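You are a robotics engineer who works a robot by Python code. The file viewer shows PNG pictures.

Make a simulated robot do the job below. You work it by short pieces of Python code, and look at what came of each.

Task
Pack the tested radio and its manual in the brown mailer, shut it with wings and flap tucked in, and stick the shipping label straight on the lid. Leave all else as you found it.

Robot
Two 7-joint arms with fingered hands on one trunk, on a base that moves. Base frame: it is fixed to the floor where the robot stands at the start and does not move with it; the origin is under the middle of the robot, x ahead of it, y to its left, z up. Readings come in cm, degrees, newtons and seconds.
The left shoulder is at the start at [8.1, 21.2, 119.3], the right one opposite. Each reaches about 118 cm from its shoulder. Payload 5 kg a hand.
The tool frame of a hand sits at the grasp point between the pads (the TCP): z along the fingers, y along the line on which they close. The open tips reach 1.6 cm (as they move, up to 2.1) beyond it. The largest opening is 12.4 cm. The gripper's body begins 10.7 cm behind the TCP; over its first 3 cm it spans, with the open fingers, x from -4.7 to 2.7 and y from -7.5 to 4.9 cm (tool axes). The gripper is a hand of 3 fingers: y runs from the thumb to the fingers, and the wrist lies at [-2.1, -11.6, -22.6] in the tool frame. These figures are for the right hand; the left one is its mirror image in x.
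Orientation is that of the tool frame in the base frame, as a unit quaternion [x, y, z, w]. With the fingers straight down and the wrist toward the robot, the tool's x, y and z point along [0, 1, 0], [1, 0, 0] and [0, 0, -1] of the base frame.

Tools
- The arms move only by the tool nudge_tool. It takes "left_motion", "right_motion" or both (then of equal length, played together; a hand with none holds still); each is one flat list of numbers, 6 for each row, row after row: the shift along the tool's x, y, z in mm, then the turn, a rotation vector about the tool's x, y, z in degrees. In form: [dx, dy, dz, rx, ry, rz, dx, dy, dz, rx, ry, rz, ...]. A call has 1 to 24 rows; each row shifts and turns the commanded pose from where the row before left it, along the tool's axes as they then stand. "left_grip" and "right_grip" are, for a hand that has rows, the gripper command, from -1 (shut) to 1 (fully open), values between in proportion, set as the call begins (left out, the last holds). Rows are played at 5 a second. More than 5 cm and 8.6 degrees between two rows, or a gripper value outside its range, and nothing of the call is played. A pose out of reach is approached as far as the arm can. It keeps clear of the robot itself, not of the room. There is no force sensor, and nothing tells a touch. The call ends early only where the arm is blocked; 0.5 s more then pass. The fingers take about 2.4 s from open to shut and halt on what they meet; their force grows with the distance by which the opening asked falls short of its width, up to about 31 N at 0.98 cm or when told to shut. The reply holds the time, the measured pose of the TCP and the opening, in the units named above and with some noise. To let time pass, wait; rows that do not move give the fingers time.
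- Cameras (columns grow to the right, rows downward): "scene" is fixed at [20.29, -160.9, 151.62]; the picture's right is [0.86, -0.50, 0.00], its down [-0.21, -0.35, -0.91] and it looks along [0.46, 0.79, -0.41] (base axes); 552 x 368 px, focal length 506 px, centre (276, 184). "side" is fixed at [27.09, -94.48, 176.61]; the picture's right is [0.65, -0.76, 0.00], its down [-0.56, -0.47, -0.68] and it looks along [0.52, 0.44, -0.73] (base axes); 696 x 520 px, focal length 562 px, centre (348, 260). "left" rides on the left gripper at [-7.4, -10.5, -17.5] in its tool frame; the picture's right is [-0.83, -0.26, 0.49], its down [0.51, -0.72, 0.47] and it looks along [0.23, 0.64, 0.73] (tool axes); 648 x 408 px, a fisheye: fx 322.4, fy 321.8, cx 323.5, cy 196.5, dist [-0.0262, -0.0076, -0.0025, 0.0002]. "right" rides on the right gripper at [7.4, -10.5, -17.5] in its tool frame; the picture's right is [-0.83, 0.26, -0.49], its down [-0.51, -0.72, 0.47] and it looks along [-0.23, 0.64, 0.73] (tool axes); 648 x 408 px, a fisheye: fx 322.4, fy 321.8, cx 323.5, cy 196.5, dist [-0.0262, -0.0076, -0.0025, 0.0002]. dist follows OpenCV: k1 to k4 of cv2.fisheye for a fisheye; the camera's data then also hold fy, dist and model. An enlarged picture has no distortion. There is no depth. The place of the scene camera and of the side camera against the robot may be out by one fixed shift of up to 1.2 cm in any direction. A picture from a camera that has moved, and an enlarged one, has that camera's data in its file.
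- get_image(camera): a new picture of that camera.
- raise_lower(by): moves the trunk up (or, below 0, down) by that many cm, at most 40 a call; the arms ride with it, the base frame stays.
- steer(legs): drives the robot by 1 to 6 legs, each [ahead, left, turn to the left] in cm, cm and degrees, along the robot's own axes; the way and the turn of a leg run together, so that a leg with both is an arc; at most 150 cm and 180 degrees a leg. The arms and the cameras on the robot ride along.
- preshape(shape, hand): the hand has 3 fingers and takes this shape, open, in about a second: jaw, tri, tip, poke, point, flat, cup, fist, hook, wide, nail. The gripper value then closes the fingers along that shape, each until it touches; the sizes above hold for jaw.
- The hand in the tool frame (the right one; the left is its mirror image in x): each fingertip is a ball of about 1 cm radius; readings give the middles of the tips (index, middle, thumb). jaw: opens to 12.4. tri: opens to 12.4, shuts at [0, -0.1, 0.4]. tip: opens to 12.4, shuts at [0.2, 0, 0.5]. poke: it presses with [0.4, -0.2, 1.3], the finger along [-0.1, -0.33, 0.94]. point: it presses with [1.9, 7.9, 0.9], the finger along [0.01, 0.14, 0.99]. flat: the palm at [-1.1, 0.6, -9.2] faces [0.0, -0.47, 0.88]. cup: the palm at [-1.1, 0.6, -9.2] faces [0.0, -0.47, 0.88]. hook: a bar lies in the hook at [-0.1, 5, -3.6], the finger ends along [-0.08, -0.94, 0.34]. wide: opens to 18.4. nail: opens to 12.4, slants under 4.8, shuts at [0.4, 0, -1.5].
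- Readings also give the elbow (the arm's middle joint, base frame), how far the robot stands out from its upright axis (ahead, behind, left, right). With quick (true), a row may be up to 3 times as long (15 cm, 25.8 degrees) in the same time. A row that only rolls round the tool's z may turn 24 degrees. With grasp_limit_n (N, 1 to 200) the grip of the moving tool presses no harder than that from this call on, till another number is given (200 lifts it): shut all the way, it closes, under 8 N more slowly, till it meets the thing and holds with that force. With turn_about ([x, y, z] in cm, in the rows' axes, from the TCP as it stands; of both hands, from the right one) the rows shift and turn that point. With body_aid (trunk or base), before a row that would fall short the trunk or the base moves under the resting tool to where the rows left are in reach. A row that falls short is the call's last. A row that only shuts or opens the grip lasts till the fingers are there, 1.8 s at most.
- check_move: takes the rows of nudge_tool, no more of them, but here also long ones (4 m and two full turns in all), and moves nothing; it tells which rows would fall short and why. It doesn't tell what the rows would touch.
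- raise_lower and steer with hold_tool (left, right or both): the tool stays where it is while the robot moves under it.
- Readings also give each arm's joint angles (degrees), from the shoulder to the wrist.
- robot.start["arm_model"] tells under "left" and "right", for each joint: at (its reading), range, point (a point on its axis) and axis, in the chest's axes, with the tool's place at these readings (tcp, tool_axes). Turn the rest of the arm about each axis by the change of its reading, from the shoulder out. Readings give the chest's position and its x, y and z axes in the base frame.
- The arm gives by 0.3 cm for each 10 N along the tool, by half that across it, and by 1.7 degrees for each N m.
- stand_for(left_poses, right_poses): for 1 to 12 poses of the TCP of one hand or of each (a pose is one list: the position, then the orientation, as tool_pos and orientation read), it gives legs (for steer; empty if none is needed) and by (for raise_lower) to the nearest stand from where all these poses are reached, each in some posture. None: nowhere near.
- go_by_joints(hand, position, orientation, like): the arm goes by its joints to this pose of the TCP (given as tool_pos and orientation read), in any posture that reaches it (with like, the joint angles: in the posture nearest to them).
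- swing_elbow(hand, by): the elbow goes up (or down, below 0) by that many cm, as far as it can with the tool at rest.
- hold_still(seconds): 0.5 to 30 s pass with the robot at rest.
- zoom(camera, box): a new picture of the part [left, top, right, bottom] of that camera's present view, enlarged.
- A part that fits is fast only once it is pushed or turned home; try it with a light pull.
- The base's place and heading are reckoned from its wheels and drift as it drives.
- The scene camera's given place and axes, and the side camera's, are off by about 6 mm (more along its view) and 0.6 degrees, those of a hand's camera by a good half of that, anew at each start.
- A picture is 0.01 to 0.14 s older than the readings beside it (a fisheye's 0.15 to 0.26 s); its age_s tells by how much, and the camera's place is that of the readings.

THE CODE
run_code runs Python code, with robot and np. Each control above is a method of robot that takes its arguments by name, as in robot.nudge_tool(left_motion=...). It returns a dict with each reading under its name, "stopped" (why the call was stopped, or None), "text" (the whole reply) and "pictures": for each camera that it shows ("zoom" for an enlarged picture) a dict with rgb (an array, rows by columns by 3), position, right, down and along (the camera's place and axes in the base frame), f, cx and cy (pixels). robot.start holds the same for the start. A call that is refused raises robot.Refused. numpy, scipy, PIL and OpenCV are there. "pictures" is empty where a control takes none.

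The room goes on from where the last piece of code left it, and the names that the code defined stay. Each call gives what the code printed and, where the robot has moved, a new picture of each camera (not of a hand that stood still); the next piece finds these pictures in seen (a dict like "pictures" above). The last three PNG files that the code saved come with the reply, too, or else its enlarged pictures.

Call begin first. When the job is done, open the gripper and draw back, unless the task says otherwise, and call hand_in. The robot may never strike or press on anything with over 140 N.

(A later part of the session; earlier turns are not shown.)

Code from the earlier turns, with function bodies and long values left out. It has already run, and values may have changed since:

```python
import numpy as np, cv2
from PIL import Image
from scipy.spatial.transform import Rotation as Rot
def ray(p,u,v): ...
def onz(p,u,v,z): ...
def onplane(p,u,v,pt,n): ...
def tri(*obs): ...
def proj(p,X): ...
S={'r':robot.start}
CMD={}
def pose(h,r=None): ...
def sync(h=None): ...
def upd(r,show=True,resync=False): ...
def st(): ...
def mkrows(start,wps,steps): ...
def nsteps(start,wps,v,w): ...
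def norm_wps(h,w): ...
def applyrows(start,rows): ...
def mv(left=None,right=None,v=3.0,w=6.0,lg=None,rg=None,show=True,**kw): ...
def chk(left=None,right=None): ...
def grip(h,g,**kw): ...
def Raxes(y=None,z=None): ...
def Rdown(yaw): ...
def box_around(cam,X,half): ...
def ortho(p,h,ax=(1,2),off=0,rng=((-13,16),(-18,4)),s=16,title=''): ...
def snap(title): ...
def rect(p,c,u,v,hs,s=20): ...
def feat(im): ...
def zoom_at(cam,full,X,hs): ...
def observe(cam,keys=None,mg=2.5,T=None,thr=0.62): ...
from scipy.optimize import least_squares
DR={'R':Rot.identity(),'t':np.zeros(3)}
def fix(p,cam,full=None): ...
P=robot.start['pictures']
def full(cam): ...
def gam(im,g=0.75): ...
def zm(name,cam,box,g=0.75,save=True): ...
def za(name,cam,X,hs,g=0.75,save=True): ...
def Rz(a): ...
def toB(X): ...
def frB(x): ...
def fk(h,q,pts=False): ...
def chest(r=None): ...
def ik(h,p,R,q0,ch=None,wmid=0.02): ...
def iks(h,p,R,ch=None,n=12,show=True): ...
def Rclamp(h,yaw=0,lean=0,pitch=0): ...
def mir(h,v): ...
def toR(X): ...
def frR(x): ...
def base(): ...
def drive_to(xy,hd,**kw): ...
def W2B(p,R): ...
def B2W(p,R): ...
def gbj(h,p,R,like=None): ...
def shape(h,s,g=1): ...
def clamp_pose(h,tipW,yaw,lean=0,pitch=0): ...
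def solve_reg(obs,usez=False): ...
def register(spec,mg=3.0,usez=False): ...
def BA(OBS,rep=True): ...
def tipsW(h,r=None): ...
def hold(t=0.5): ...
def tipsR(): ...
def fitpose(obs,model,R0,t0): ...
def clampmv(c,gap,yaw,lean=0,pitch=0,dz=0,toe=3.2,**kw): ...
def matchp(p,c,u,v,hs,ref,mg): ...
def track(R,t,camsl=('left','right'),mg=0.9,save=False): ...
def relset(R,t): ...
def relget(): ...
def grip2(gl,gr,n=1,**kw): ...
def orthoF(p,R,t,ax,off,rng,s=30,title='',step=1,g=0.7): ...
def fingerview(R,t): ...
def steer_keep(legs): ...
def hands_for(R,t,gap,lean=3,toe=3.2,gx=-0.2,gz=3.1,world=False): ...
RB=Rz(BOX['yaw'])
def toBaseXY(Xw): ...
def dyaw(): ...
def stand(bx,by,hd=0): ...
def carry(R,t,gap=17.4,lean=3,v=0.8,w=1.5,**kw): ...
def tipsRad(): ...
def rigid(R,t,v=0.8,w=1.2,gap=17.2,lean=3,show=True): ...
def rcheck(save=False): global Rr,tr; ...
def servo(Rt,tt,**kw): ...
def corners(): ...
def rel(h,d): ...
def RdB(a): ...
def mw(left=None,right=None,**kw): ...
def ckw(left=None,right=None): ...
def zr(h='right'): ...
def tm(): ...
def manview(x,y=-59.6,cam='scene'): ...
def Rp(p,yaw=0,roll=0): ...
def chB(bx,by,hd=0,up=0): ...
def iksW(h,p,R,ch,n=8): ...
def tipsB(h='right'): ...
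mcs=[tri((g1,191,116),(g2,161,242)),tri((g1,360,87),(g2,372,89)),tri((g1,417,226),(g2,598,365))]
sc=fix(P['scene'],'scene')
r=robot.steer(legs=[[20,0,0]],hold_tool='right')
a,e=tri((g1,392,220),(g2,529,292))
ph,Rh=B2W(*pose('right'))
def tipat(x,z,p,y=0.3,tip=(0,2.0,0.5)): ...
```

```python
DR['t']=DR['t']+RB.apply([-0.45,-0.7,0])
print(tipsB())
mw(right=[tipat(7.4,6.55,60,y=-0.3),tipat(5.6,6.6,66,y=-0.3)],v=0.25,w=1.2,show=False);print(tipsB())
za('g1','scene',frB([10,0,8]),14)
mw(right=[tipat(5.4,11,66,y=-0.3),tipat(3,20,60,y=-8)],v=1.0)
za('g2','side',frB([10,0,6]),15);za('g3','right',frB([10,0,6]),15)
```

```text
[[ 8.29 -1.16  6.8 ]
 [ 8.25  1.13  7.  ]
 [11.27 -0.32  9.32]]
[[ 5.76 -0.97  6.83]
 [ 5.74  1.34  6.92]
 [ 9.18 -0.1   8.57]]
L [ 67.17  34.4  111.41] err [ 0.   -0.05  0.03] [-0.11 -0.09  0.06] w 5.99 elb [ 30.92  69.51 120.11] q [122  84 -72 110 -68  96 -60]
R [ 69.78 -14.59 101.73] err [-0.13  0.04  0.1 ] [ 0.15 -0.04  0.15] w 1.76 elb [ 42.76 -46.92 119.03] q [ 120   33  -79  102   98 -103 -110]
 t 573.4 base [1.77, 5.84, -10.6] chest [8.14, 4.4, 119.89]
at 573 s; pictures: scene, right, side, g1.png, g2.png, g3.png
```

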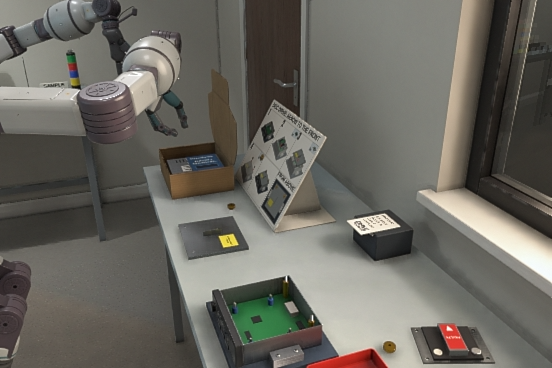

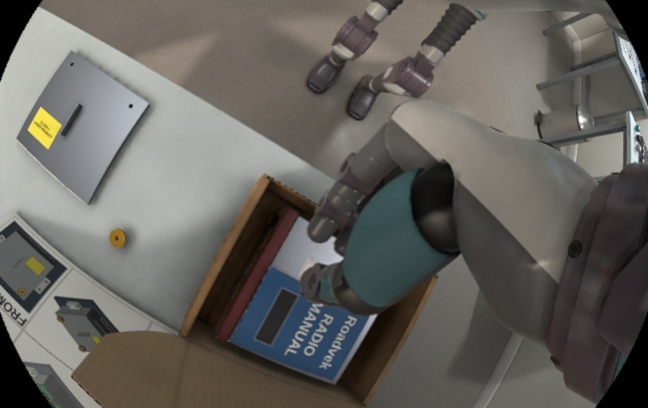

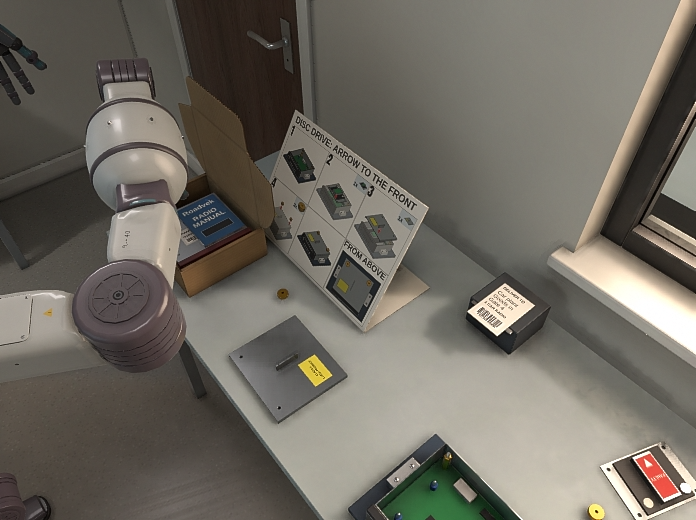

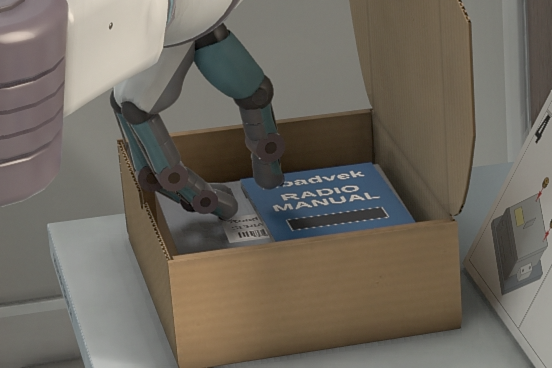

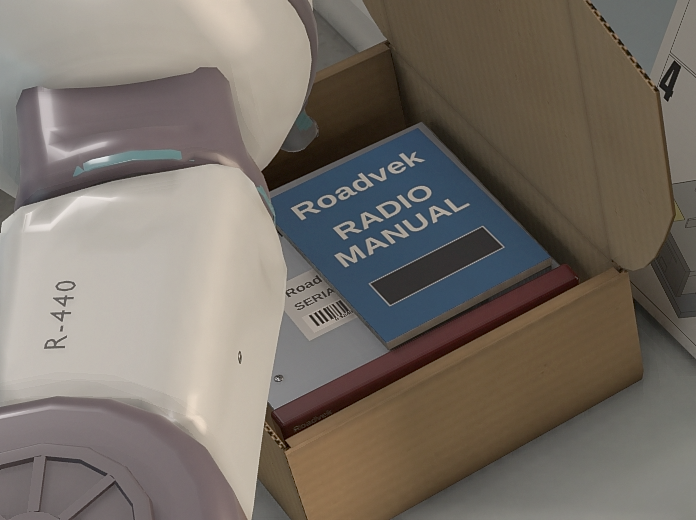

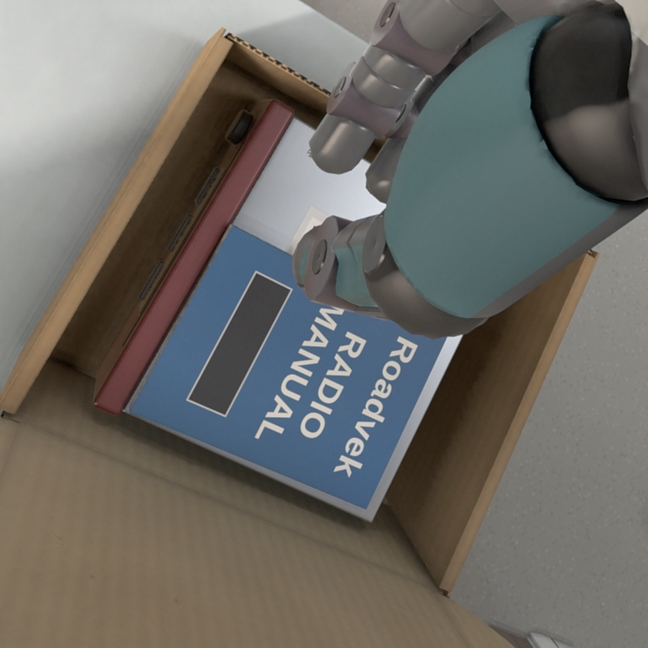

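```python
mw(right=[(frB([-4,-22,26]),Rp(55))],v=2)
p,R=W2B(frB([-2,-34,28]),RdB(15));print(p)
iks('right',p,R,n=8)
pl,Rl=W2B(frB([-2,30,28]),RdB(-15));iks('left',pl,Rl,n=8)
za('g1','scene',frB([20,0,22]),21);za('g2','side',frB([20,0,22]),24)
```

```text
L [ 67.23  34.42 111.36] err [ 0.06 -0.03 -0.02] [-0.01 -0.05  0.15] w 5.99 elb [ 30.92  69.51 120.11] q [121  84 -73 110 -68  96 -60]
R [ 59.   -26.72 106.26] err [-0.03  0.14  0.06] [0.22 0.22 0.38] w 1.76 elb [ 30.11 -58.24 120.66] q [ 122   53  -75  120  101 -104 -112]
 t 575.9 base [1.78, 5.84, -10.6] chest [8.18, 4.38, 120.14]
[ 58.83 -39.02 108.2 ]
   right [   5  110   31  123  -92   52 -145] margin 21 elbow [  8.14 -62.15 134.47]
   right [ 113   77  -65  123 -101   73 -148] margin 21 elbow [ 11.15 -64.43 118.74]
   right [107  76 -59 123  78 -75  32] margin 21 elbow [ 11.48 -64.37 117.66]
   left [110  74 -61 125  77 -76  36] margin 19 elbow [ 37.83  66.36 117.78]
   left [ 115   75  -67  125 -103   75 -144] margin 19 elbow [ 37.53  66.56 118.92]
   left [   3  112   34  125  -94   52 -140] margin 19 elbow [ 33.59  65.4  135.43]
at 576 s; pictures: scene, right, side, g1.png, g2.png
```

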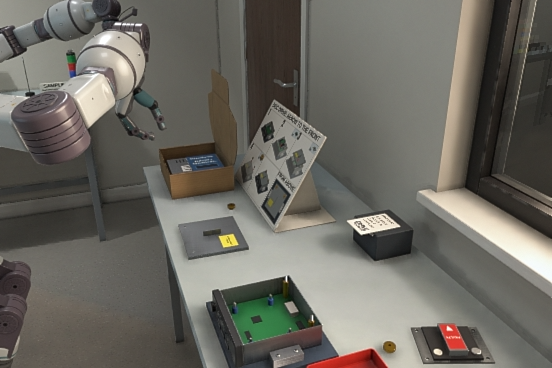

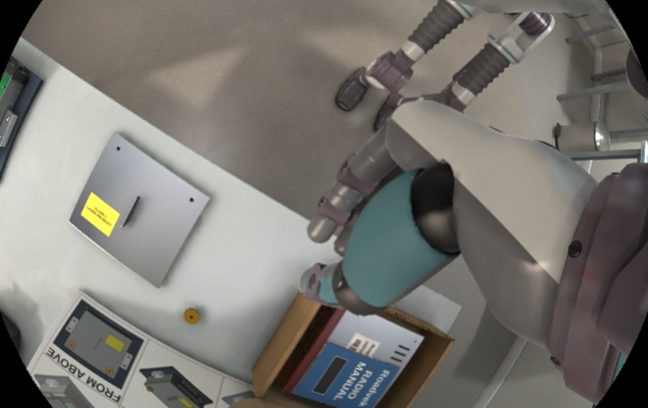

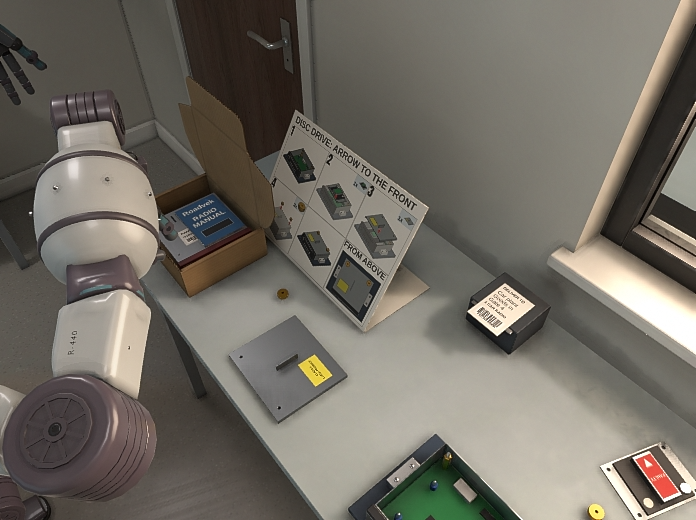

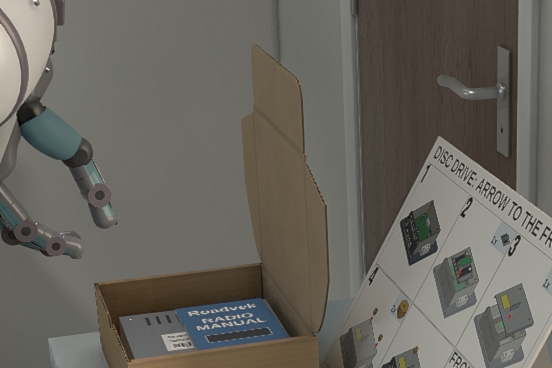

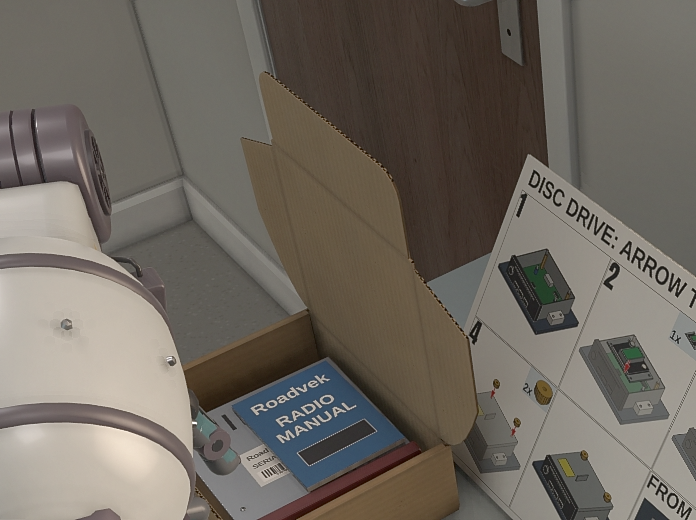

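```python
p,R=W2B(frB([-6,36,28]),RdB(-15));gbj('left',p,R,[110,74,-61,125,77,-76,36])
mw(right=[(frB([-4,-28,28]),Rp(55,0,-70)),(frB([-2,-32,28]),RdB(15))],v=2,w=6)
S['r']=robot.preshape(shape='jaw',hand='left');grip('left',1,grasp_limit_n=200);grip('right',1,grasp_limit_n=200)
mw(left=(frB([-2,22,28]),RdB(-5)),right=(frB([-2,-24,28]),RdB(5)),v=2)
register({'left':['yel','hole2','s6','s5','s3'],'right':['s5','s1','sT0','s6']})
za('g3','left',frB([20,0,22]),17);za('g4','right',frB([20,0,22]),17)
```

```text
L [ 67.61  30.57 108.14] err [0. 0. 0.] [0. 0. 0.] w 5.99 elb [ 30.25  69.97 118.94] q [113  85 -64 127  82 -72  29]
R [ 58.98 -26.92 106.36] err [-0.05 -0.06  0.16] [0.22 0.22 0.38] w 1.76 elb [ 30.2  -57.91 120.45] q [ 123   53  -75  120  102 -104 -112]
 t 581.2 base [1.77, 5.84, -10.6] chest [8.1, 4.41, 119.64]
L [ 67.62  30.58 108.17] err [0.01 0.01 0.03] [0. 0. 0.] w 5.99 elb [ 30.21  69.97 119.33] q [112  85 -63 127  82 -72  29]
R [ 57.84 -32.8  108.14] err [-1.35  4.26 -0.06] [  31.93  -24.77 -112.53] w 1.76 elb [ 23.62 -54.07 142.79] q [ 170   47 -132  134   80  -95 -172]
 t 585.6 base [1.77, 5.84, -10.6] chest [8.08, 4.43, 119.61]
left w 11.86 [[-0.91, 7.1, 0.43], [1.5, 7.25, 0.48], [-0.04, -7.33, 0.17]] None
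right w 11.68 [[0.86, 7.07, 0.4], [-1.62, 7.16, 0.51], [-0.02, -7.21, 0.15]] None
L [ 67.87  27.04 108.12] err [-1.1  10.99 -0.08] [ 0.   0.  -7.4] w 12.39 elb [ 33.64  68.28 118.63] q [112  80 -63 128  78 -76  37]
R [ 58.48 -33.39 108.62] err [-2.16 -4.2   0.42] [  29.09  -26.98 -104.22] w 11.68 elb [ 23.85 -53.87 142.84] q [ 170   47 -132  133   81  -95 -172]
 t 593.2 base [1.78, 5.84, -10.6] chest [8.1, 4.4, 119.61]
left yel:0.82(-1.0,1.7) hole2:0.93(-0.7,1.5)
right s5:0.96(2.6,-0.3) s6:0.97(2.7,-0.1)
change [-0.01  0.29  0.34  0.  ] rms 0.10977082430044371
   left yel [-0.09 -0.08  0.11]
   left hole2 [ 0.06  0.02 -0.03]
   right s5 [ 0.05 -0.02  0.04]
   right s6 [-0.03  0.08 -0.06]
at 595 s; pictures: scene, right, left, side, g3.png, g4.png
```

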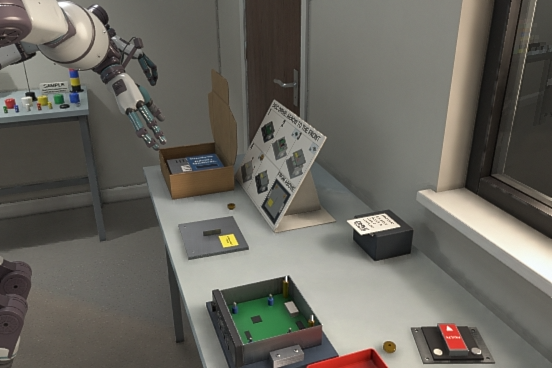

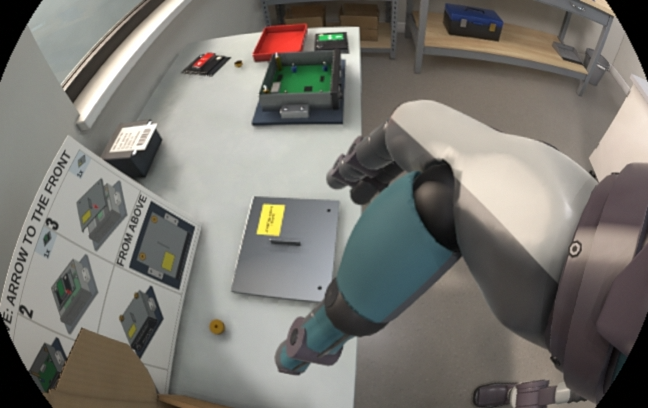

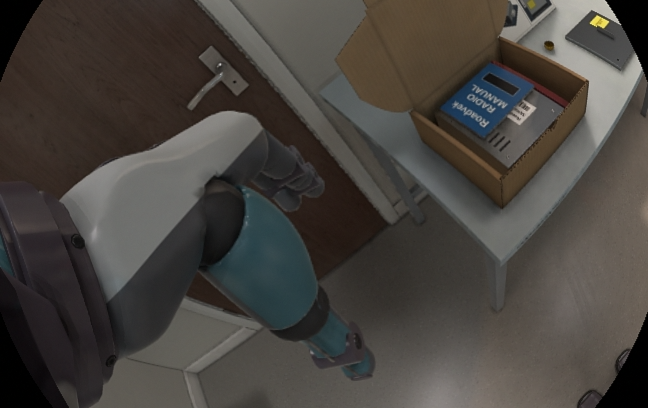

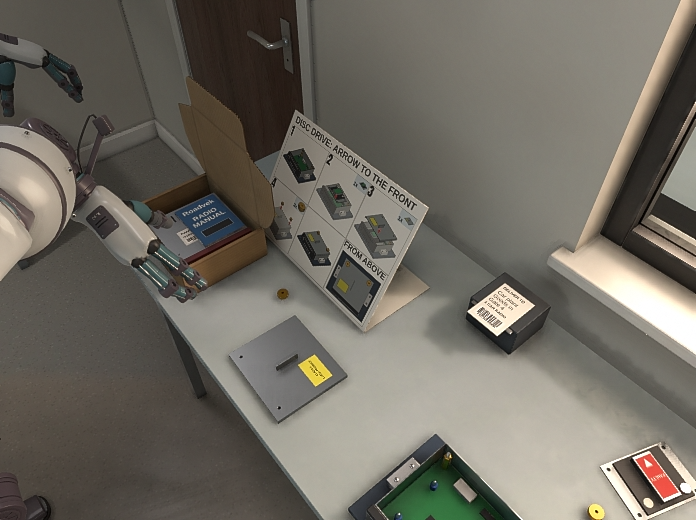

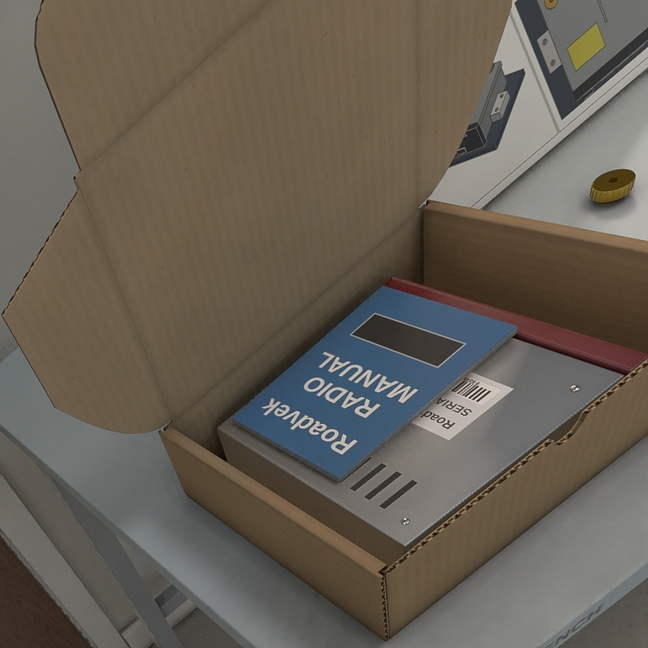

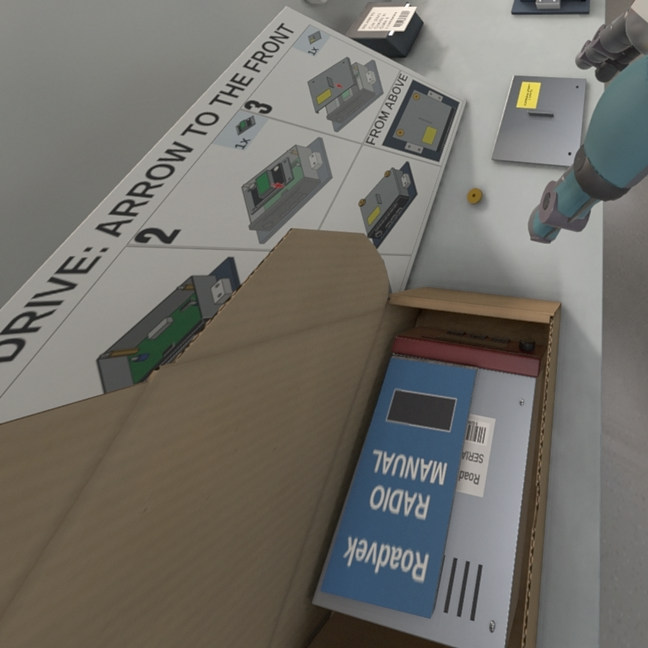

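```python
print(S['r']['text'][-900:]);print([k for k in S['r'].keys()])
sync()
def mv(left=None,right=None,v=3.0,w=6.0,lg=None,rg=None,show=True,tol=(2.6,6.5),**kw):
    W={h:norm_wps(h,x) for h,x in (('left',left),('right',right)) if x is not None}
    ns=np.max([nsteps(CMD[h],W[h],v,w) for h in W],axis=0)
    rows={h:mkrows(CMD[h],W[h],ns) for h in W};N=int(sum(ns))
    for i in range(0,N,24):
        a=dict(kw)
        for h in W: a[h+'_motion']=[float(round(x,4)) for r in rows[h][i:i+24] for x in r]
        if lg is not None and 'left' in W:a['left_grip']=float(lg)
        if rg is not None and 'right' in W:a['right_grip']=float(rg)
        r=robot.nudge_tool(**a);S['r']=r;bad=False
        for h in W:
            CMD[h]=applyrows(CMD[h],rows[h][i:i+24]);p,R=pose(h)
            if np.linalg.norm(p-CMD[h][0])>tol[0] or np.degrees((R*CMD[h][1].inv()).magnitude())>tol[1]: bad=True
        if r['stopped'] or bad or 'short' in r['text']:
            st();print(r['text'][:400],'...',r['text'][-400:])
            for h in W: sync(h)
            raise RuntimeError('stopped/short')
    if show: st()
    return r
wps=[(frB([-4,-28,28]),Rp(55,0,-30)),(frB([-4,-28,28]),Rp(60,0,50)),(frB([-3,-28,28]),Rp(80,0,120)),(frB([-2,-24,28]),RdB(5))]
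ckw(right=wps)
```

```text
8.4, -75.6, 37.0]
left_elbow: [33.64, 68.28, 118.63]
right_tool_pos: [58.48, -33.39, 108.62]
right_orientation: [0.936, -0.193, 0.293, -0.025]
right_gripper_width: 11.68
right_shape: jaw
right_fingertips: [[0.86, 7.07, 0.4], [-1.62, 7.16, 0.51], [-0.02, -7.21, 0.15]]
right_joint angles: [169.6, 47.3, -131.7, 132.7, 81.0, -95.3, -172.5]
right_elbow: [23.85, -53.87, 142.84]
right hand out of reach, approached as far as the arm can: row 2 (row 2: joint 1, 7 at its end (1 is at the shoulder); short by 1.1 cm and 1.0 degrees)
left joints allow a turn about the tool's z of: [200.0, -130.0]
right joints allow a turn about the tool's z of: [240.0, 0.0]
trunk travel left (down, up): [-38.0, 18.3]
robot x, y, heading: [1.78, 5.84, -10.6]
stands out: [70.9, 27.7, 76.2, 63.7]
chest position: [8.1, 4.4, 119.61]
chest axes: [[0.8426, -0.1597, -0.5143], [0.1863, 0.9825, 0.0], [0.5053, -0.0958, 0.8576]]
['stopped', 'text', 'time', 'left_tool_pos', 'left_orientation', 'left_gripper_width', 'left_shape', 'left_fingertips', 'left_joint angles', 'left_elbow', 'right_tool_pos', 'right_orientation', 'right_gripper_width', 'right_shape', 'right_fingertips', 'right_joint angles', 'right_elbow', 'right hand out of reach, approached as far as the arm can', "left joints allow a turn about the tool's z of", "right joints allow a turn about the tool's z of", 'trunk travel left (down, up)', 'robot x, y, heading', 'stands out', 'chest position', 'chest axes', 'pictures']
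every row is in reach
right fingertips at the last pose, as now bent (base frame): [[67.6, -29.6, 107.8], [67.4, -32.1, 107.7], [53.1, -29.0, 108.0]]
at 597 s; pictures: scene, side
```

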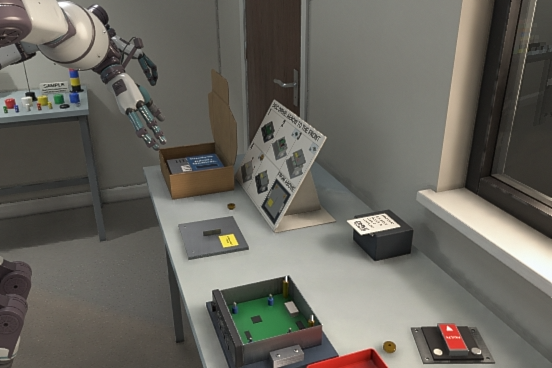

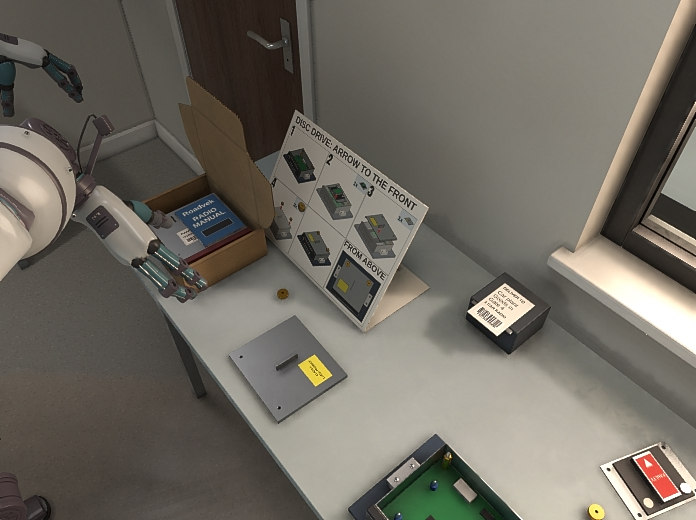

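```python
mw(right=wps,v=2,w=6)
mw(left=(frB([-2,22,28]),RdB(-5)),v=2)
register({'left':['yel','hole2','s6','s5','s3'],'right':['s5','s1','sT0','s6']})
za('g3','left',frB([20,0,22]),15);za('g4','right',frB([20,0,22]),15)
```

```text
L [ 68.12  27.11 108.32] err [0.25 0.07 0.2 ] [-0.1  -0.06 -0.16] w 12.39 elb [ 33.86  68.62 118.61] q [112  80 -63 128  78 -75  37]
R [ 60.33 -29.84 108.18] err [-0.11 -0.01 -0.02] [ 0.17  0.15 -0.22] w 11.68 elb [ 17.3  -62.15 128.87] q [ 150   67 -107  128   74  -71   61]
 t 608.9 base [1.78, 5.84, -10.6] chest [8.26, 4.43, 119.72]
L [ 69.04  15.3  108.21] err [-0.   -0.06  0.01] [ 0.09  0.07 -0.16] w 12.39 elb [ 45.69  60.89 117.85] q [117  63 -68 128  69 -86  57]
R [ 60.35 -29.95 108.21] err [-0.09 -0.12  0.01] [ 0.01  0.16 -0.06] w 11.68 elb [ 17.54 -62.15 128.86] q [ 152   66 -107  128   75  -71   60]
 t 610.7 base [1.77, 5.84, -10.6] chest [8.14, 4.43, 119.4]
left yel:0.87(-0.6,1.5) s6:0.96(1.5,-1.0)
right s5:0.92(0.8,0.0) sT0:0.84(0.6,-0.2)
change [ 0.34  0.35 -0.33  0.  ] rms 0.059725495750160305
   left yel [-0.03  0.02 -0.04]
   left s6 [ 0.03 -0.01  0.04]
   right s5 [ 0.   -0.07  0.02]
   right sT0 [-0.    0.05 -0.01]
at 613 s; pictures: scene, right, left, side, g3.png, g4.png
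```

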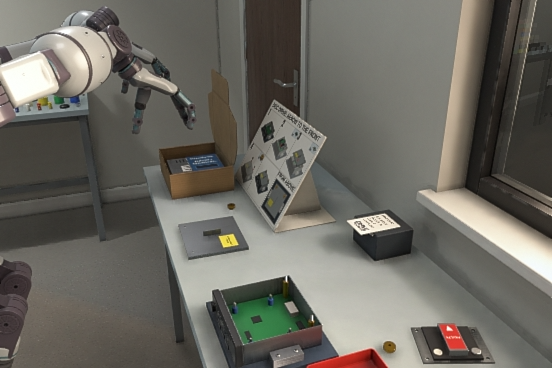

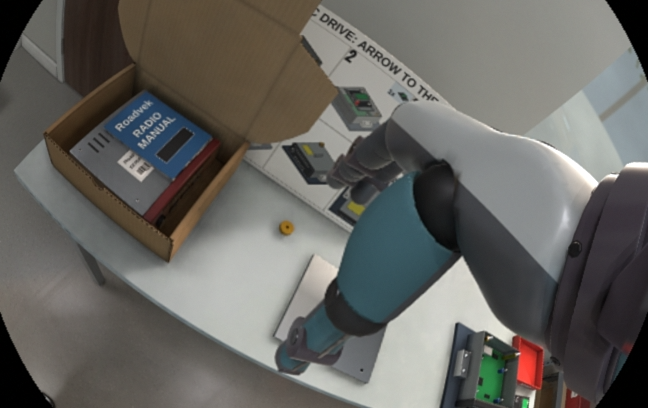

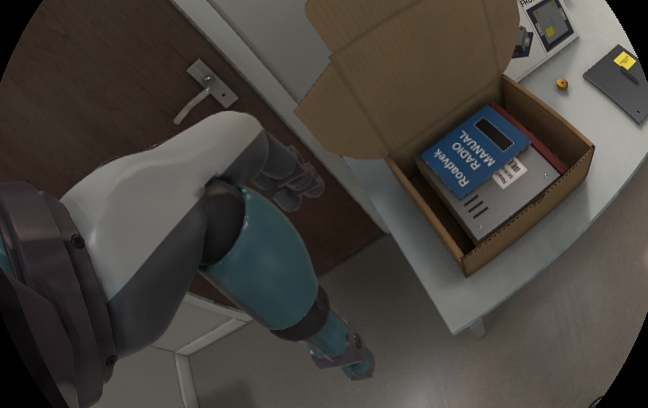

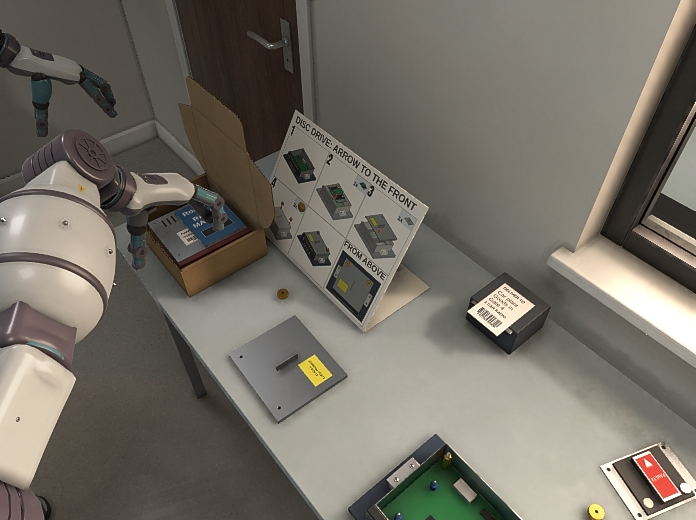

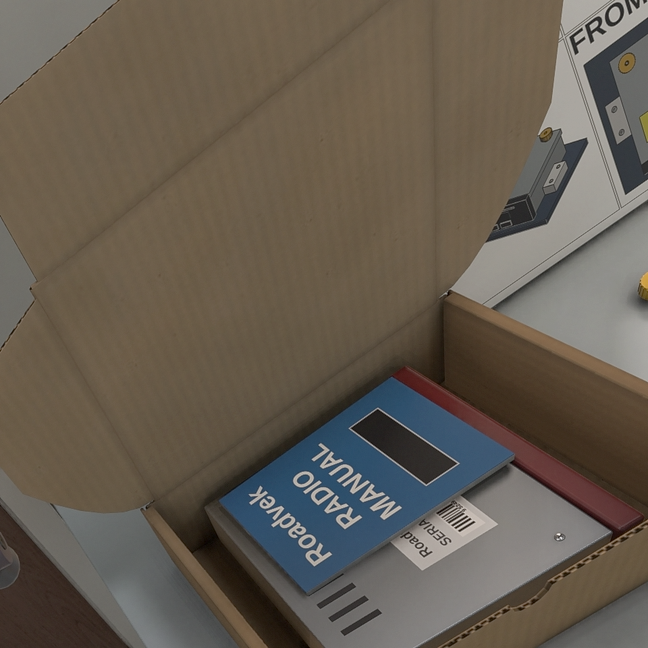

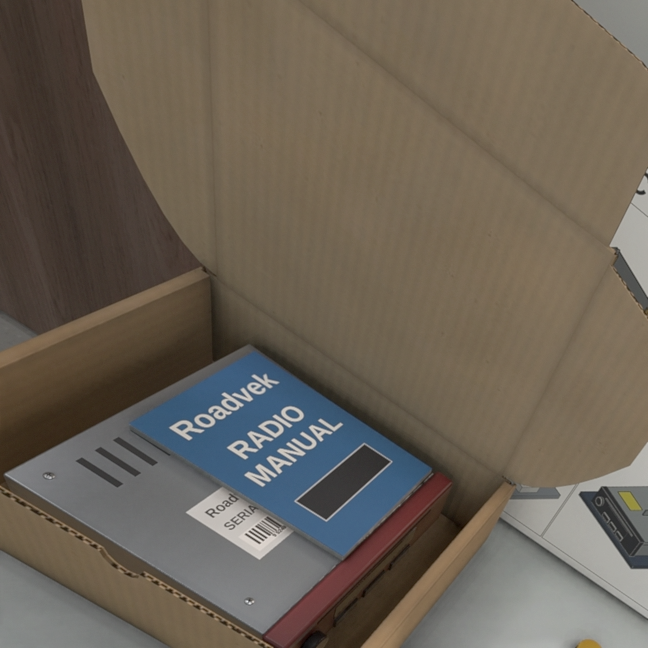

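```python
for n,v in dict(lidL=[(g3,32,290),(g2,273,142),(g1,255,112)],lidR=[(g4,614,248),(g2,411,259),(g1,305,154)],wingL=[(g2,241,138),(g1,242,119)],wingR=[(g2,470,341),(g1,326,205)],flapL=[(g2,266,71),(g1,255,45)],hingeL=[(g3,143,509),(g4,203,268)],hingeR=[(g3,450,291),(g4,511,484)],s4=[(g3,559,537),(g4,249,601)]).items():
    X_,e=tri(*v);print(n,toB(X_),e)
def zfull(name,cam,box): return zm(name,cam,box,save=False)
zfull('h1','left',[280,0,560,200]);zfull('h2','right',[100,0,360,200])
def lidframe(a):  # x along lid from hinge, y box y, z = outer normal
    a=np.radians(a);M=np.array([[-np.cos(a),0,np.sin(a)],[0,-1,0],[np.sin(a),0,np.cos(a)]]).T
    return RB*Rot.from_matrix(M),frB([20.2,0,8.3])
RL,tL=lidframe(93)
Image.fromarray(np.hstack([orthoF(h1,RL,tL,(1,0),0,((-22,22),(-2,30)),s=18,step=2),orthoF(h2,RL,tL,(1,0),0,((-22,22),(-2,30)),s=18,step=2)])).save('lid.png')
```

```text
lidL [20.51 12.03 27.72] [0.11 0.18 0.25]
lidR [ 20.35 -11.35  28.45] [0.01 0.03 0.03]
wingL [20.38 19.29 24.92] [0.01 0.01]
wingR [ 20.16 -19.54  25.3 ] [0.06 0.06]
flapL [20.54 10.12 35.69] [0.02 0.02]
hingeL [20.19 13.06  8.31] [0.09 0.09]
hingeR [ 20.02 -12.46   8.51] [0.01 0.01]
s4 [ 2.85 -4.63  5.05] [0.05 0.05]
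at 615 s; pictures: lid.png
```

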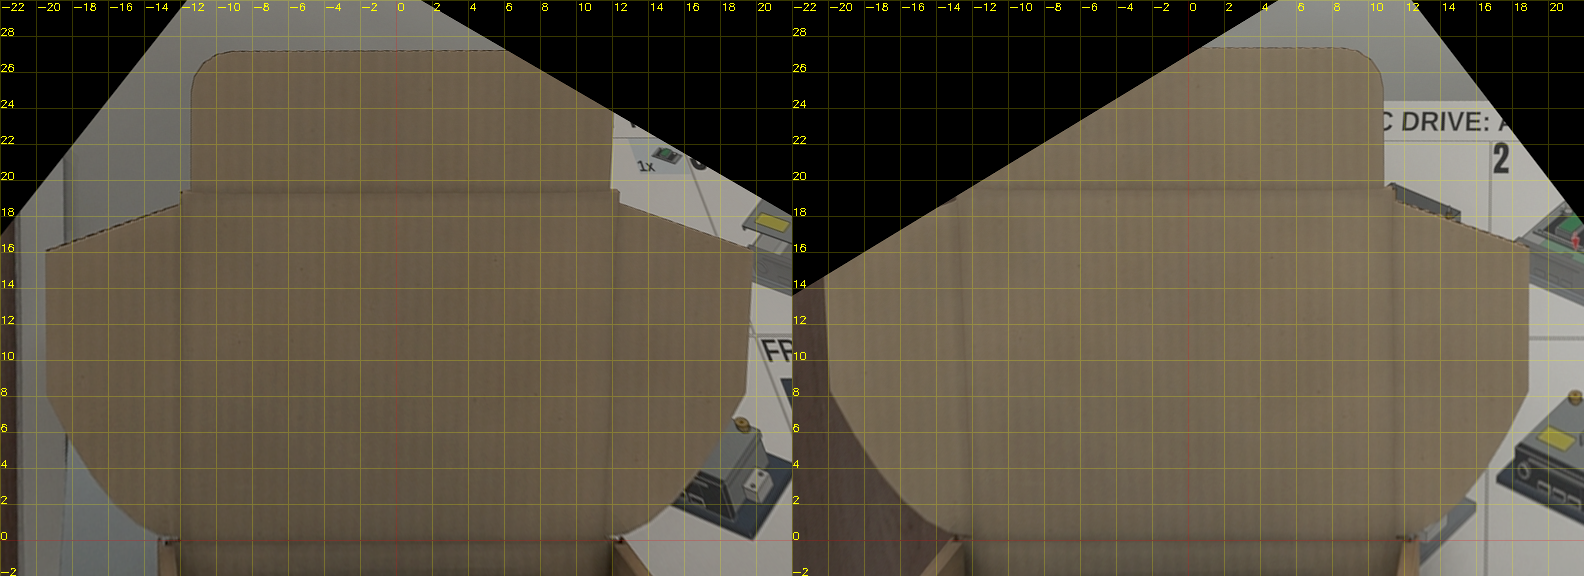

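```python
SG={'left':1,'right':-1}
def Rhs(h,dn=15,yaw=0,delta=0):
    s=SG[h];a=np.radians(dn)
    return RB*Rot.from_euler('y',-delta,degrees=True)*Rz(s*yaw)*Raxes([1,0,0],[0,-s*np.cos(a),-np.sin(a)])
PT=np.array([1.8,7.8,0.05])
def lidpt(s_,y,n,delta):   # s along lid, n along outer normal; delta = degrees forward from upright
    d=np.radians(delta);return np.array([20.3-s_*np.sin(d)+n*np.cos(d),y,8.3+s_*np.cos(d)+n*np.sin(d)])
def wingtip(h,phi,w=5.8,s_=9,delta=0,off=1.2):
    f=np.radians(phi);return lidpt(s_,SG[h]*(11.8+w*np.cos(f)+off*np.sin(f)),-w*np.sin(f)+off*np.cos(f),delta)
def ptpose(h,xb,R,tip=PT): return (frB(xb)-R.apply(mir(h,tip)),R)
for h in('left','right'):
    print(h,S['r'][h+'_joint angles'])
    for nm,x,R in (('start',wingtip(h,0),Rhs(h)),('phi120',wingtip(h,120),Rhs(h,yaw=25)),('d50',wingtip(h,90,delta=50),Rhs(h,delta=50))):
        print(nm);iks(h,*W2B(*ptpose(h,x,R)),n=8)
```

```text
left [117.2, 63.4, -67.6, 128.3, 69.1, -86.4, 57.2]
start
   left [ 55  34  -8  99  89 -53  36] margin 45 elbow [37.51 47.3  83.2 ]
   left [ 119   63 -110   99   27   17  135] margin 37 elbow [ 45.78  60.57 116.15]
   left [  56   41  -16   99  -85   46 -145] margin 27 elbow [38.   51.39 86.54]
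phi120
   left [ 43  25 -14 125  27 -48  86] margin 19 elbow [29.27 41.61 76.15]
   left [  41   18   -9  125 -150   52 -103] margin 14 elbow [27.51 36.54 73.9 ]
   left [ 127   56 -124  125  -24  -45 -165] margin 7 elbow [ 49.88  56.47 119.37]
   left [ 113   59 -108  125  161   41    3] margin 3 elbow [ 47.77  58.42 113.63]
d50
   left [ 59  51 -54  91  23  41  73] margin 53 elbow [36.86 56.54 90.66]
   left [  84   56  -91   91 -129  -51 -126] margin 35 elbow [ 44.    57.37 100.1 ]
   left [ 38  10   7  91 116 -60 -48] margin 33 elbow [24.8  31.76 72.18]
right [151.7, 66.5, -107.3, 128.4, 74.6, -71.1, 60.4]
start
   right [ 55  34  -9  98  89 -53  35] margin 46 elbow [ 20.18 -46.1   83.26]
   right [ 119   62 -110   98   27   18  135] margin 37 elbow [ 23.04 -61.44 116.23]
   right [  57   40  -16   98  -85   47 -145] margin 27 elbow [ 19.19 -49.87  86.38]
phi120
   right [ 43  25 -15 125  28 -48  86] margin 19 elbow [ 14.37 -38.1   76.28]
   right [  41   18  -10  125 -150   51 -103] margin 14 elbow [ 14.57 -32.93  74.07]
   right [ 127   55 -124  125  -24  -44 -165] margin 7 elbow [ 28.06 -59.22 119.44]
   right [ 114   59 -108  125  161   41    4] margin 3 elbow [ 25.46 -60.26 113.85]
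d50
   right [ 59  51 -55  91  22  41  73] margin 53 elbow [ 16.16 -54.51  90.7 ]
   right [  84   55  -92   91 -129  -51 -125] margin 35 elbow [ 22.54 -57.86 100.23]
   right [ 39  10   7  91 116 -60 -48] margin 33 elbow [ 13.96 -27.19  72.26]
at 615 s; pictures: none, as the robot has not moved
```

```python
DN=28
for h in('left',):
    for nm,x,R in (('pre',wingtip(h,0)+[0,SG[h]*8,4],Rhs(h,DN)),('start',wingtip(h,0),Rhs(h,DN)),('phi120',wingtip(h,120),Rhs(h,DN,yaw=15)),('d50',wingtip(h,90,delta=50),Rhs(h,DN,delta=35))):
        print(nm);iks(h,*W2B(*ptpose(h,x,R)),n=8)
S['r']=robot.preshape(shape='point',hand='left');print(S['r']['left_fingertips'])
wl=[(frB([2,30,28]),RdB(-20)),ptpose('left',wingtip('left',0)+[1.0,9,4],Rhs('left',DN))]
ckw(left=wl)
mw(left=wl,v=2,w=4)
print(tipsB('left'),S['r']['left_fingertips'])
```

```text
pre
   left [ 61  48 -13  98  91 -57  36] margin 46 elbow [39.51 55.39 91.73]
   left [  64   53  -20   98  -84   51 -144] margin 28 elbow [39.4  58.06 95.  ]
   left [ 142   66 -129   98   -2   20  162] margin 10 elbow [ 42.75  62.72 123.97]
start
   left [ 61  45 -20 101  84 -50  42] margin 43 elbow [40.02 53.28 89.96]
   left [  71   56  -39  101  -86   37 -138] margin 34 elbow [41.21 58.56 97.97]
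   left [ 138   60 -129  101   22   11  139] margin 18 elbow [ 46.83  59.26 123.73]
phi120
   left [ 53  40 -22 123  42 -52  82] margin 21 elbow [36.06 50.68 84.6 ]
   left [  54   42  -25  123 -138   50  -96] margin 21 elbow [36.65 52.17 86.2 ]
   left [ 146   53 -141  123  -18  -29 -168] margin 4 elbow [ 49.19  55.43 129.1 ]
   left [ 145   54 -138  123  164   29    8] margin 0 elbow [ 48.93  56.09 127.98]
d50
   left [ 56  59 -51 108  42  14  60] margin 36 elbow [34.07 61.56 94.99]
   left [  65   62  -64  108 -121  -18 -134] margin 36 elbow [36.41 62.24 98.49]
   left [ 32  22  -1 108  94 -39 -18] margin 36 elbow [21.57 41.9  74.19]
[[-1.87, 8.21, -0.19], [1.47, -1.05, -6.33], [-2.34, 4.08, -3.35]]
every row is in reach
left fingertips at the last pose, as now bent (base frame): [[93.7, 15.4, 101.7], [86.3, 24.0, 101.8], [90.5, 18.7, 103.5]]
L [ 86.07  17.78 100.07] err [0.   0.02 0.14] [ 0.05 -0.08  0.09] w 11.92 elb [ 40.34  63.29 109.05] q [ 87  67 -59  95 122 -33  23]
R [ 60.4  -29.95 108.18] err [-0.04 -0.12 -0.02] [ 0.01  0.16 -0.06] w 11.68 elb [ 17.27 -62.05 129.39] q [ 150   66 -108  128   74  -70   61]
 t 623.4 base [1.78, 5.84, -10.6] chest [8.07, 4.47, 120.24]
[[22.5  26.62 21.5 ]
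 [13.81 34.22 21.85]
 [18.37 29.26 23.39]] [[-1.85, 7.8, 0.03], [1.41, -0.88, -6.86], [-2.28, 3.68, -3.19]]
at 623 s; pictures: scene, left, side
```

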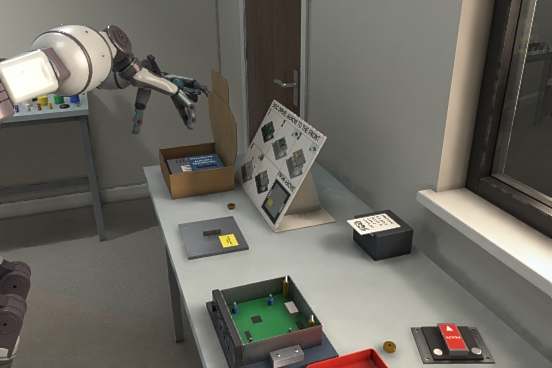

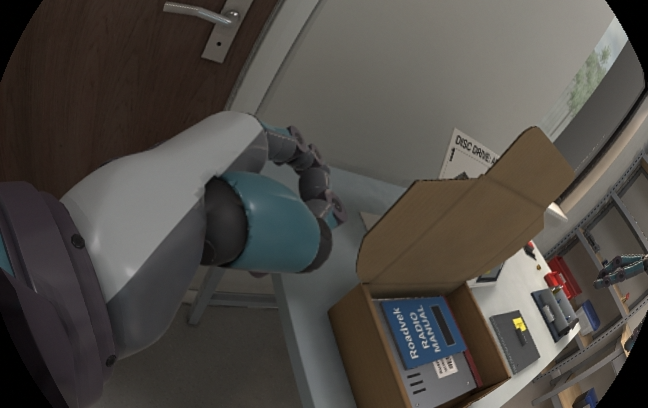

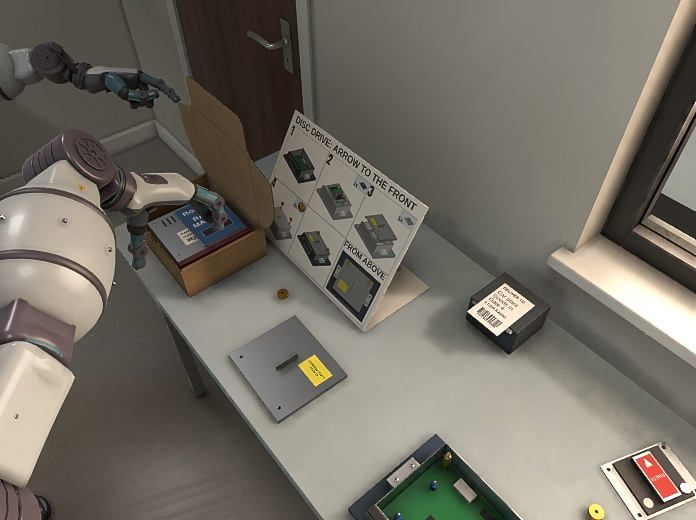

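```python
WOUT=[(0.2,0),(1,2.2),(2,3.4),(4,5.1),(6,6.3),(8.3,7.5),(16.5,7.5),(19,0)]
def wingpt(sg,s_,w,phi,delta):
    f=np.radians(phi);return lidpt(s_,sg*(11.8+w*np.cos(f)),-w*np.sin(f),delta)
def flappt(y,l,psi,delta):
    f=np.radians(psi);return lidpt(19.9+l*np.cos(f),y,-l*np.sin(f),delta)
def wire(delta,pl,pr,psi):
    L=[[lidpt(0,11.8,0,delta),lidpt(19.9,11.8,0,delta),lidpt(19.9,-11.8,0,delta),lidpt(0,-11.8,0,delta)]]
    L.append([wingpt(1,a,b,pl,delta) for a,b in WOUT]);L.append([wingpt(-1,a,b,pr,delta) for a,b in WOUT])
    L.append([flappt(y,l,psi,delta) for y,l in((11.4,0),(11.4,5.5),(10.7,7.1),(9.2,7.8),(-9.2,7.8),(-10.7,7.1),(-11.4,5.5),(-11.4,0))])
    L.append([[20.3,12.85,8.3],[-0.15,12.85,8.3],[-0.15,-12.85,8.3],[20.3,-12.85,8.3]])
    return L
def over(p,state=None,g=0.75):
    im=gam(p['rgb'],g).copy()
    if state is not None:
        for L in wire(*state):
            pts=np.array([proj(p,frB(x)) for x in L]);ov=im.copy()
            cv2.polylines(ov,[(pts*16).astype('i4')],False,(0,255,255),1,cv2.LINE_AA,4);im=cv2.addWeighted(im,0.45,ov,0.55,0)
    return im
def look(state=None,camsl=('scene','side','left'),c=(13,0,19),hs=20,name='look'):
    ims=[]
    for cam in camsl:
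        p=za('v_'+cam,cam,frB(c),hs*(0.8 if cam in('left','right') else 1),save=False);im=over(p,state)
        ims.append(np.pad(im,((0,648-im.shape[0]),(0,0),(0,0))))
    Image.fromarray(np.hstack(ims)).save(name+'.png')
RLh=Rhs('left',DN)
mw(left=[ptpose('left',wingtip('left',0)+[1.0,4,1],RLh),ptpose('left',wingtip('left',0)+[1.0,0,0],RLh)],v=0.8,show=False)
mw(left=[ptpose('left',wingtip('left',f),RLh) for f in (0,10,20,30,40)],v=0.5)
look((0,40,0,0))
```

```text
L [79.42  9.11 96.03] err [ 0.02 -0.13  0.1 ] [ 0.05 -0.14  0.31] w 0.0 elb [ 40.8   63.22 109.06] q [ 90  67 -70 108 103 -20  43]
R [ 60.4  -29.95 108.17] err [-0.04 -0.12 -0.03] [ 0.01  0.16 -0.06] w 11.68 elb [ 17.34 -62.18 129.15] q [ 150   66 -108  128   74  -71   61]
 t 631.9 base [1.77, 5.84, -10.6] chest [8.09, 4.38, 120.22]
at 632 s; pictures: scene, left, side, look.png
```

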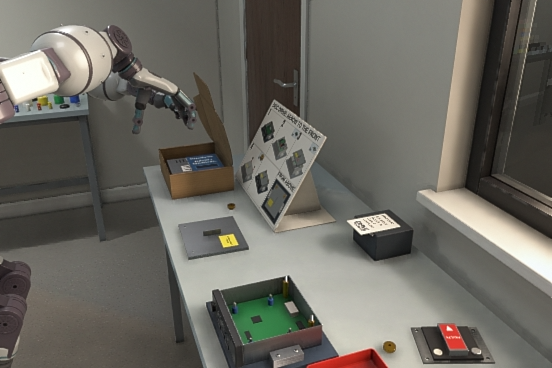

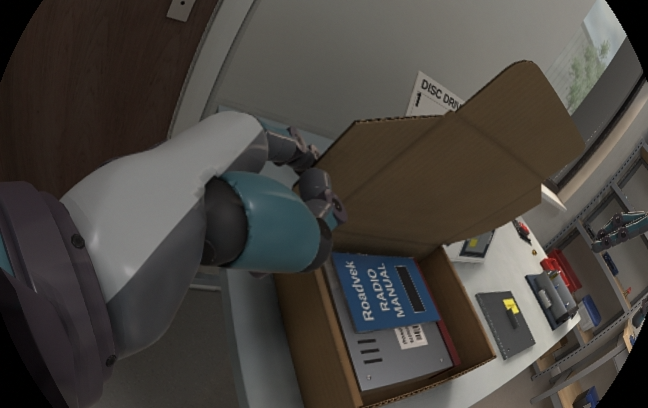

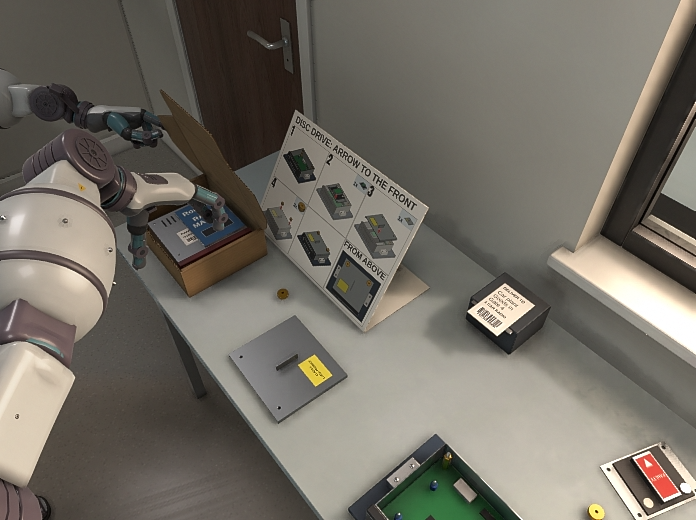

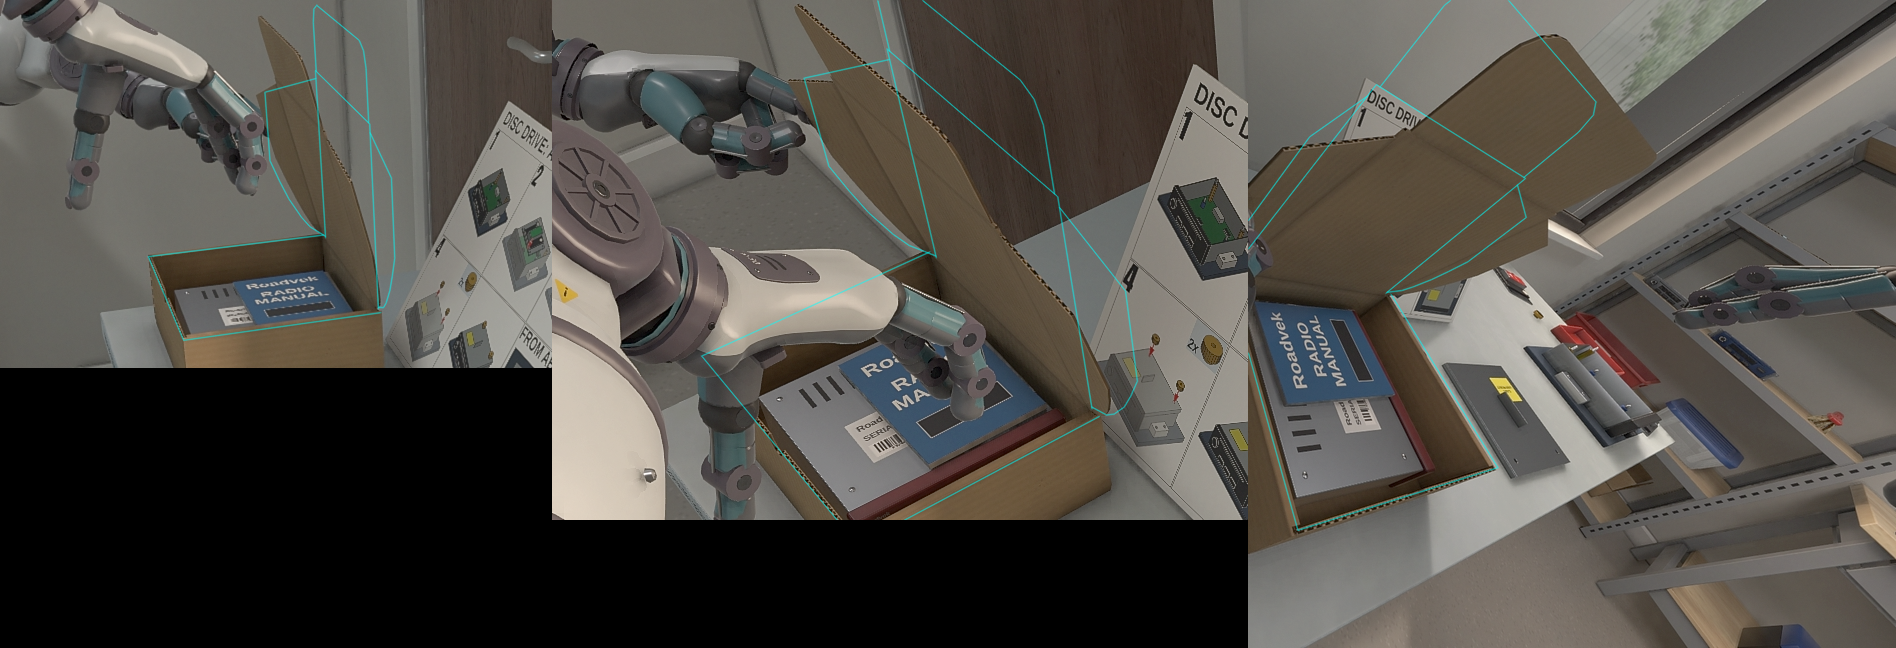

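```python
def model_pt(n,x):
    d,pl,pr,ps=x
    return {'LA':lambda:wingpt(1,16.5,7.5,pl,d),'LB':lambda:wingpt(1,8.3,7.5,pl,d),'RA':lambda:wingpt(-1,16.5,7.5,pr,d),'RB':lambda:wingpt(-1,8.3,7.5,pr,d),
     'lidL':lambda:lidpt(19.9,11.8,0,d),'lidR':lambda:lidpt(19.9,-11.8,0,d),'fL':lambda:flappt(10.2,7.5,ps,d),'fR':lambda:flappt(-10.2,7.5,ps,d)}[n]()
def fitstate(obs,x0):
    x0=np.array(x0,float)
    def res(x):
        out=[]
        for n,p,u,v in obs:
            o,d=ray(p,u,v);w=frB(model_pt(n,x))-o;out+=list(w-d*(w@d))
        return np.r_[out,(x-x0)*0.002]
    s=least_squares(res,x0);print('state lid,wingL,wingR,flap',s.x,'rms %.2f'%np.sqrt(np.mean(s.fun[:-4]**2)*3));return s.x
fitstate([('LA',v_scene,262,95),('LA',v_side,237,80),('lidL',v_side,282,81),('fL',v_scene,261,16),('LA',v_left,36,149),('lidL',v_left,163,130),('RA',v_left,300,219)],(17,10,0,0))
mw(left=[ptpose('left',wingtip('left',0)+[1.0,0,0],RLh)],v=0.5,show=False);hold(1.5)
look((0,0,0,0),('scene','side'))
```

```text
state lid,wingL,wingR,flap [ 14.09   9.95 -19.96  -5.74] rms 0.55
at 639 s; pictures: scene, left, side, look.png
```

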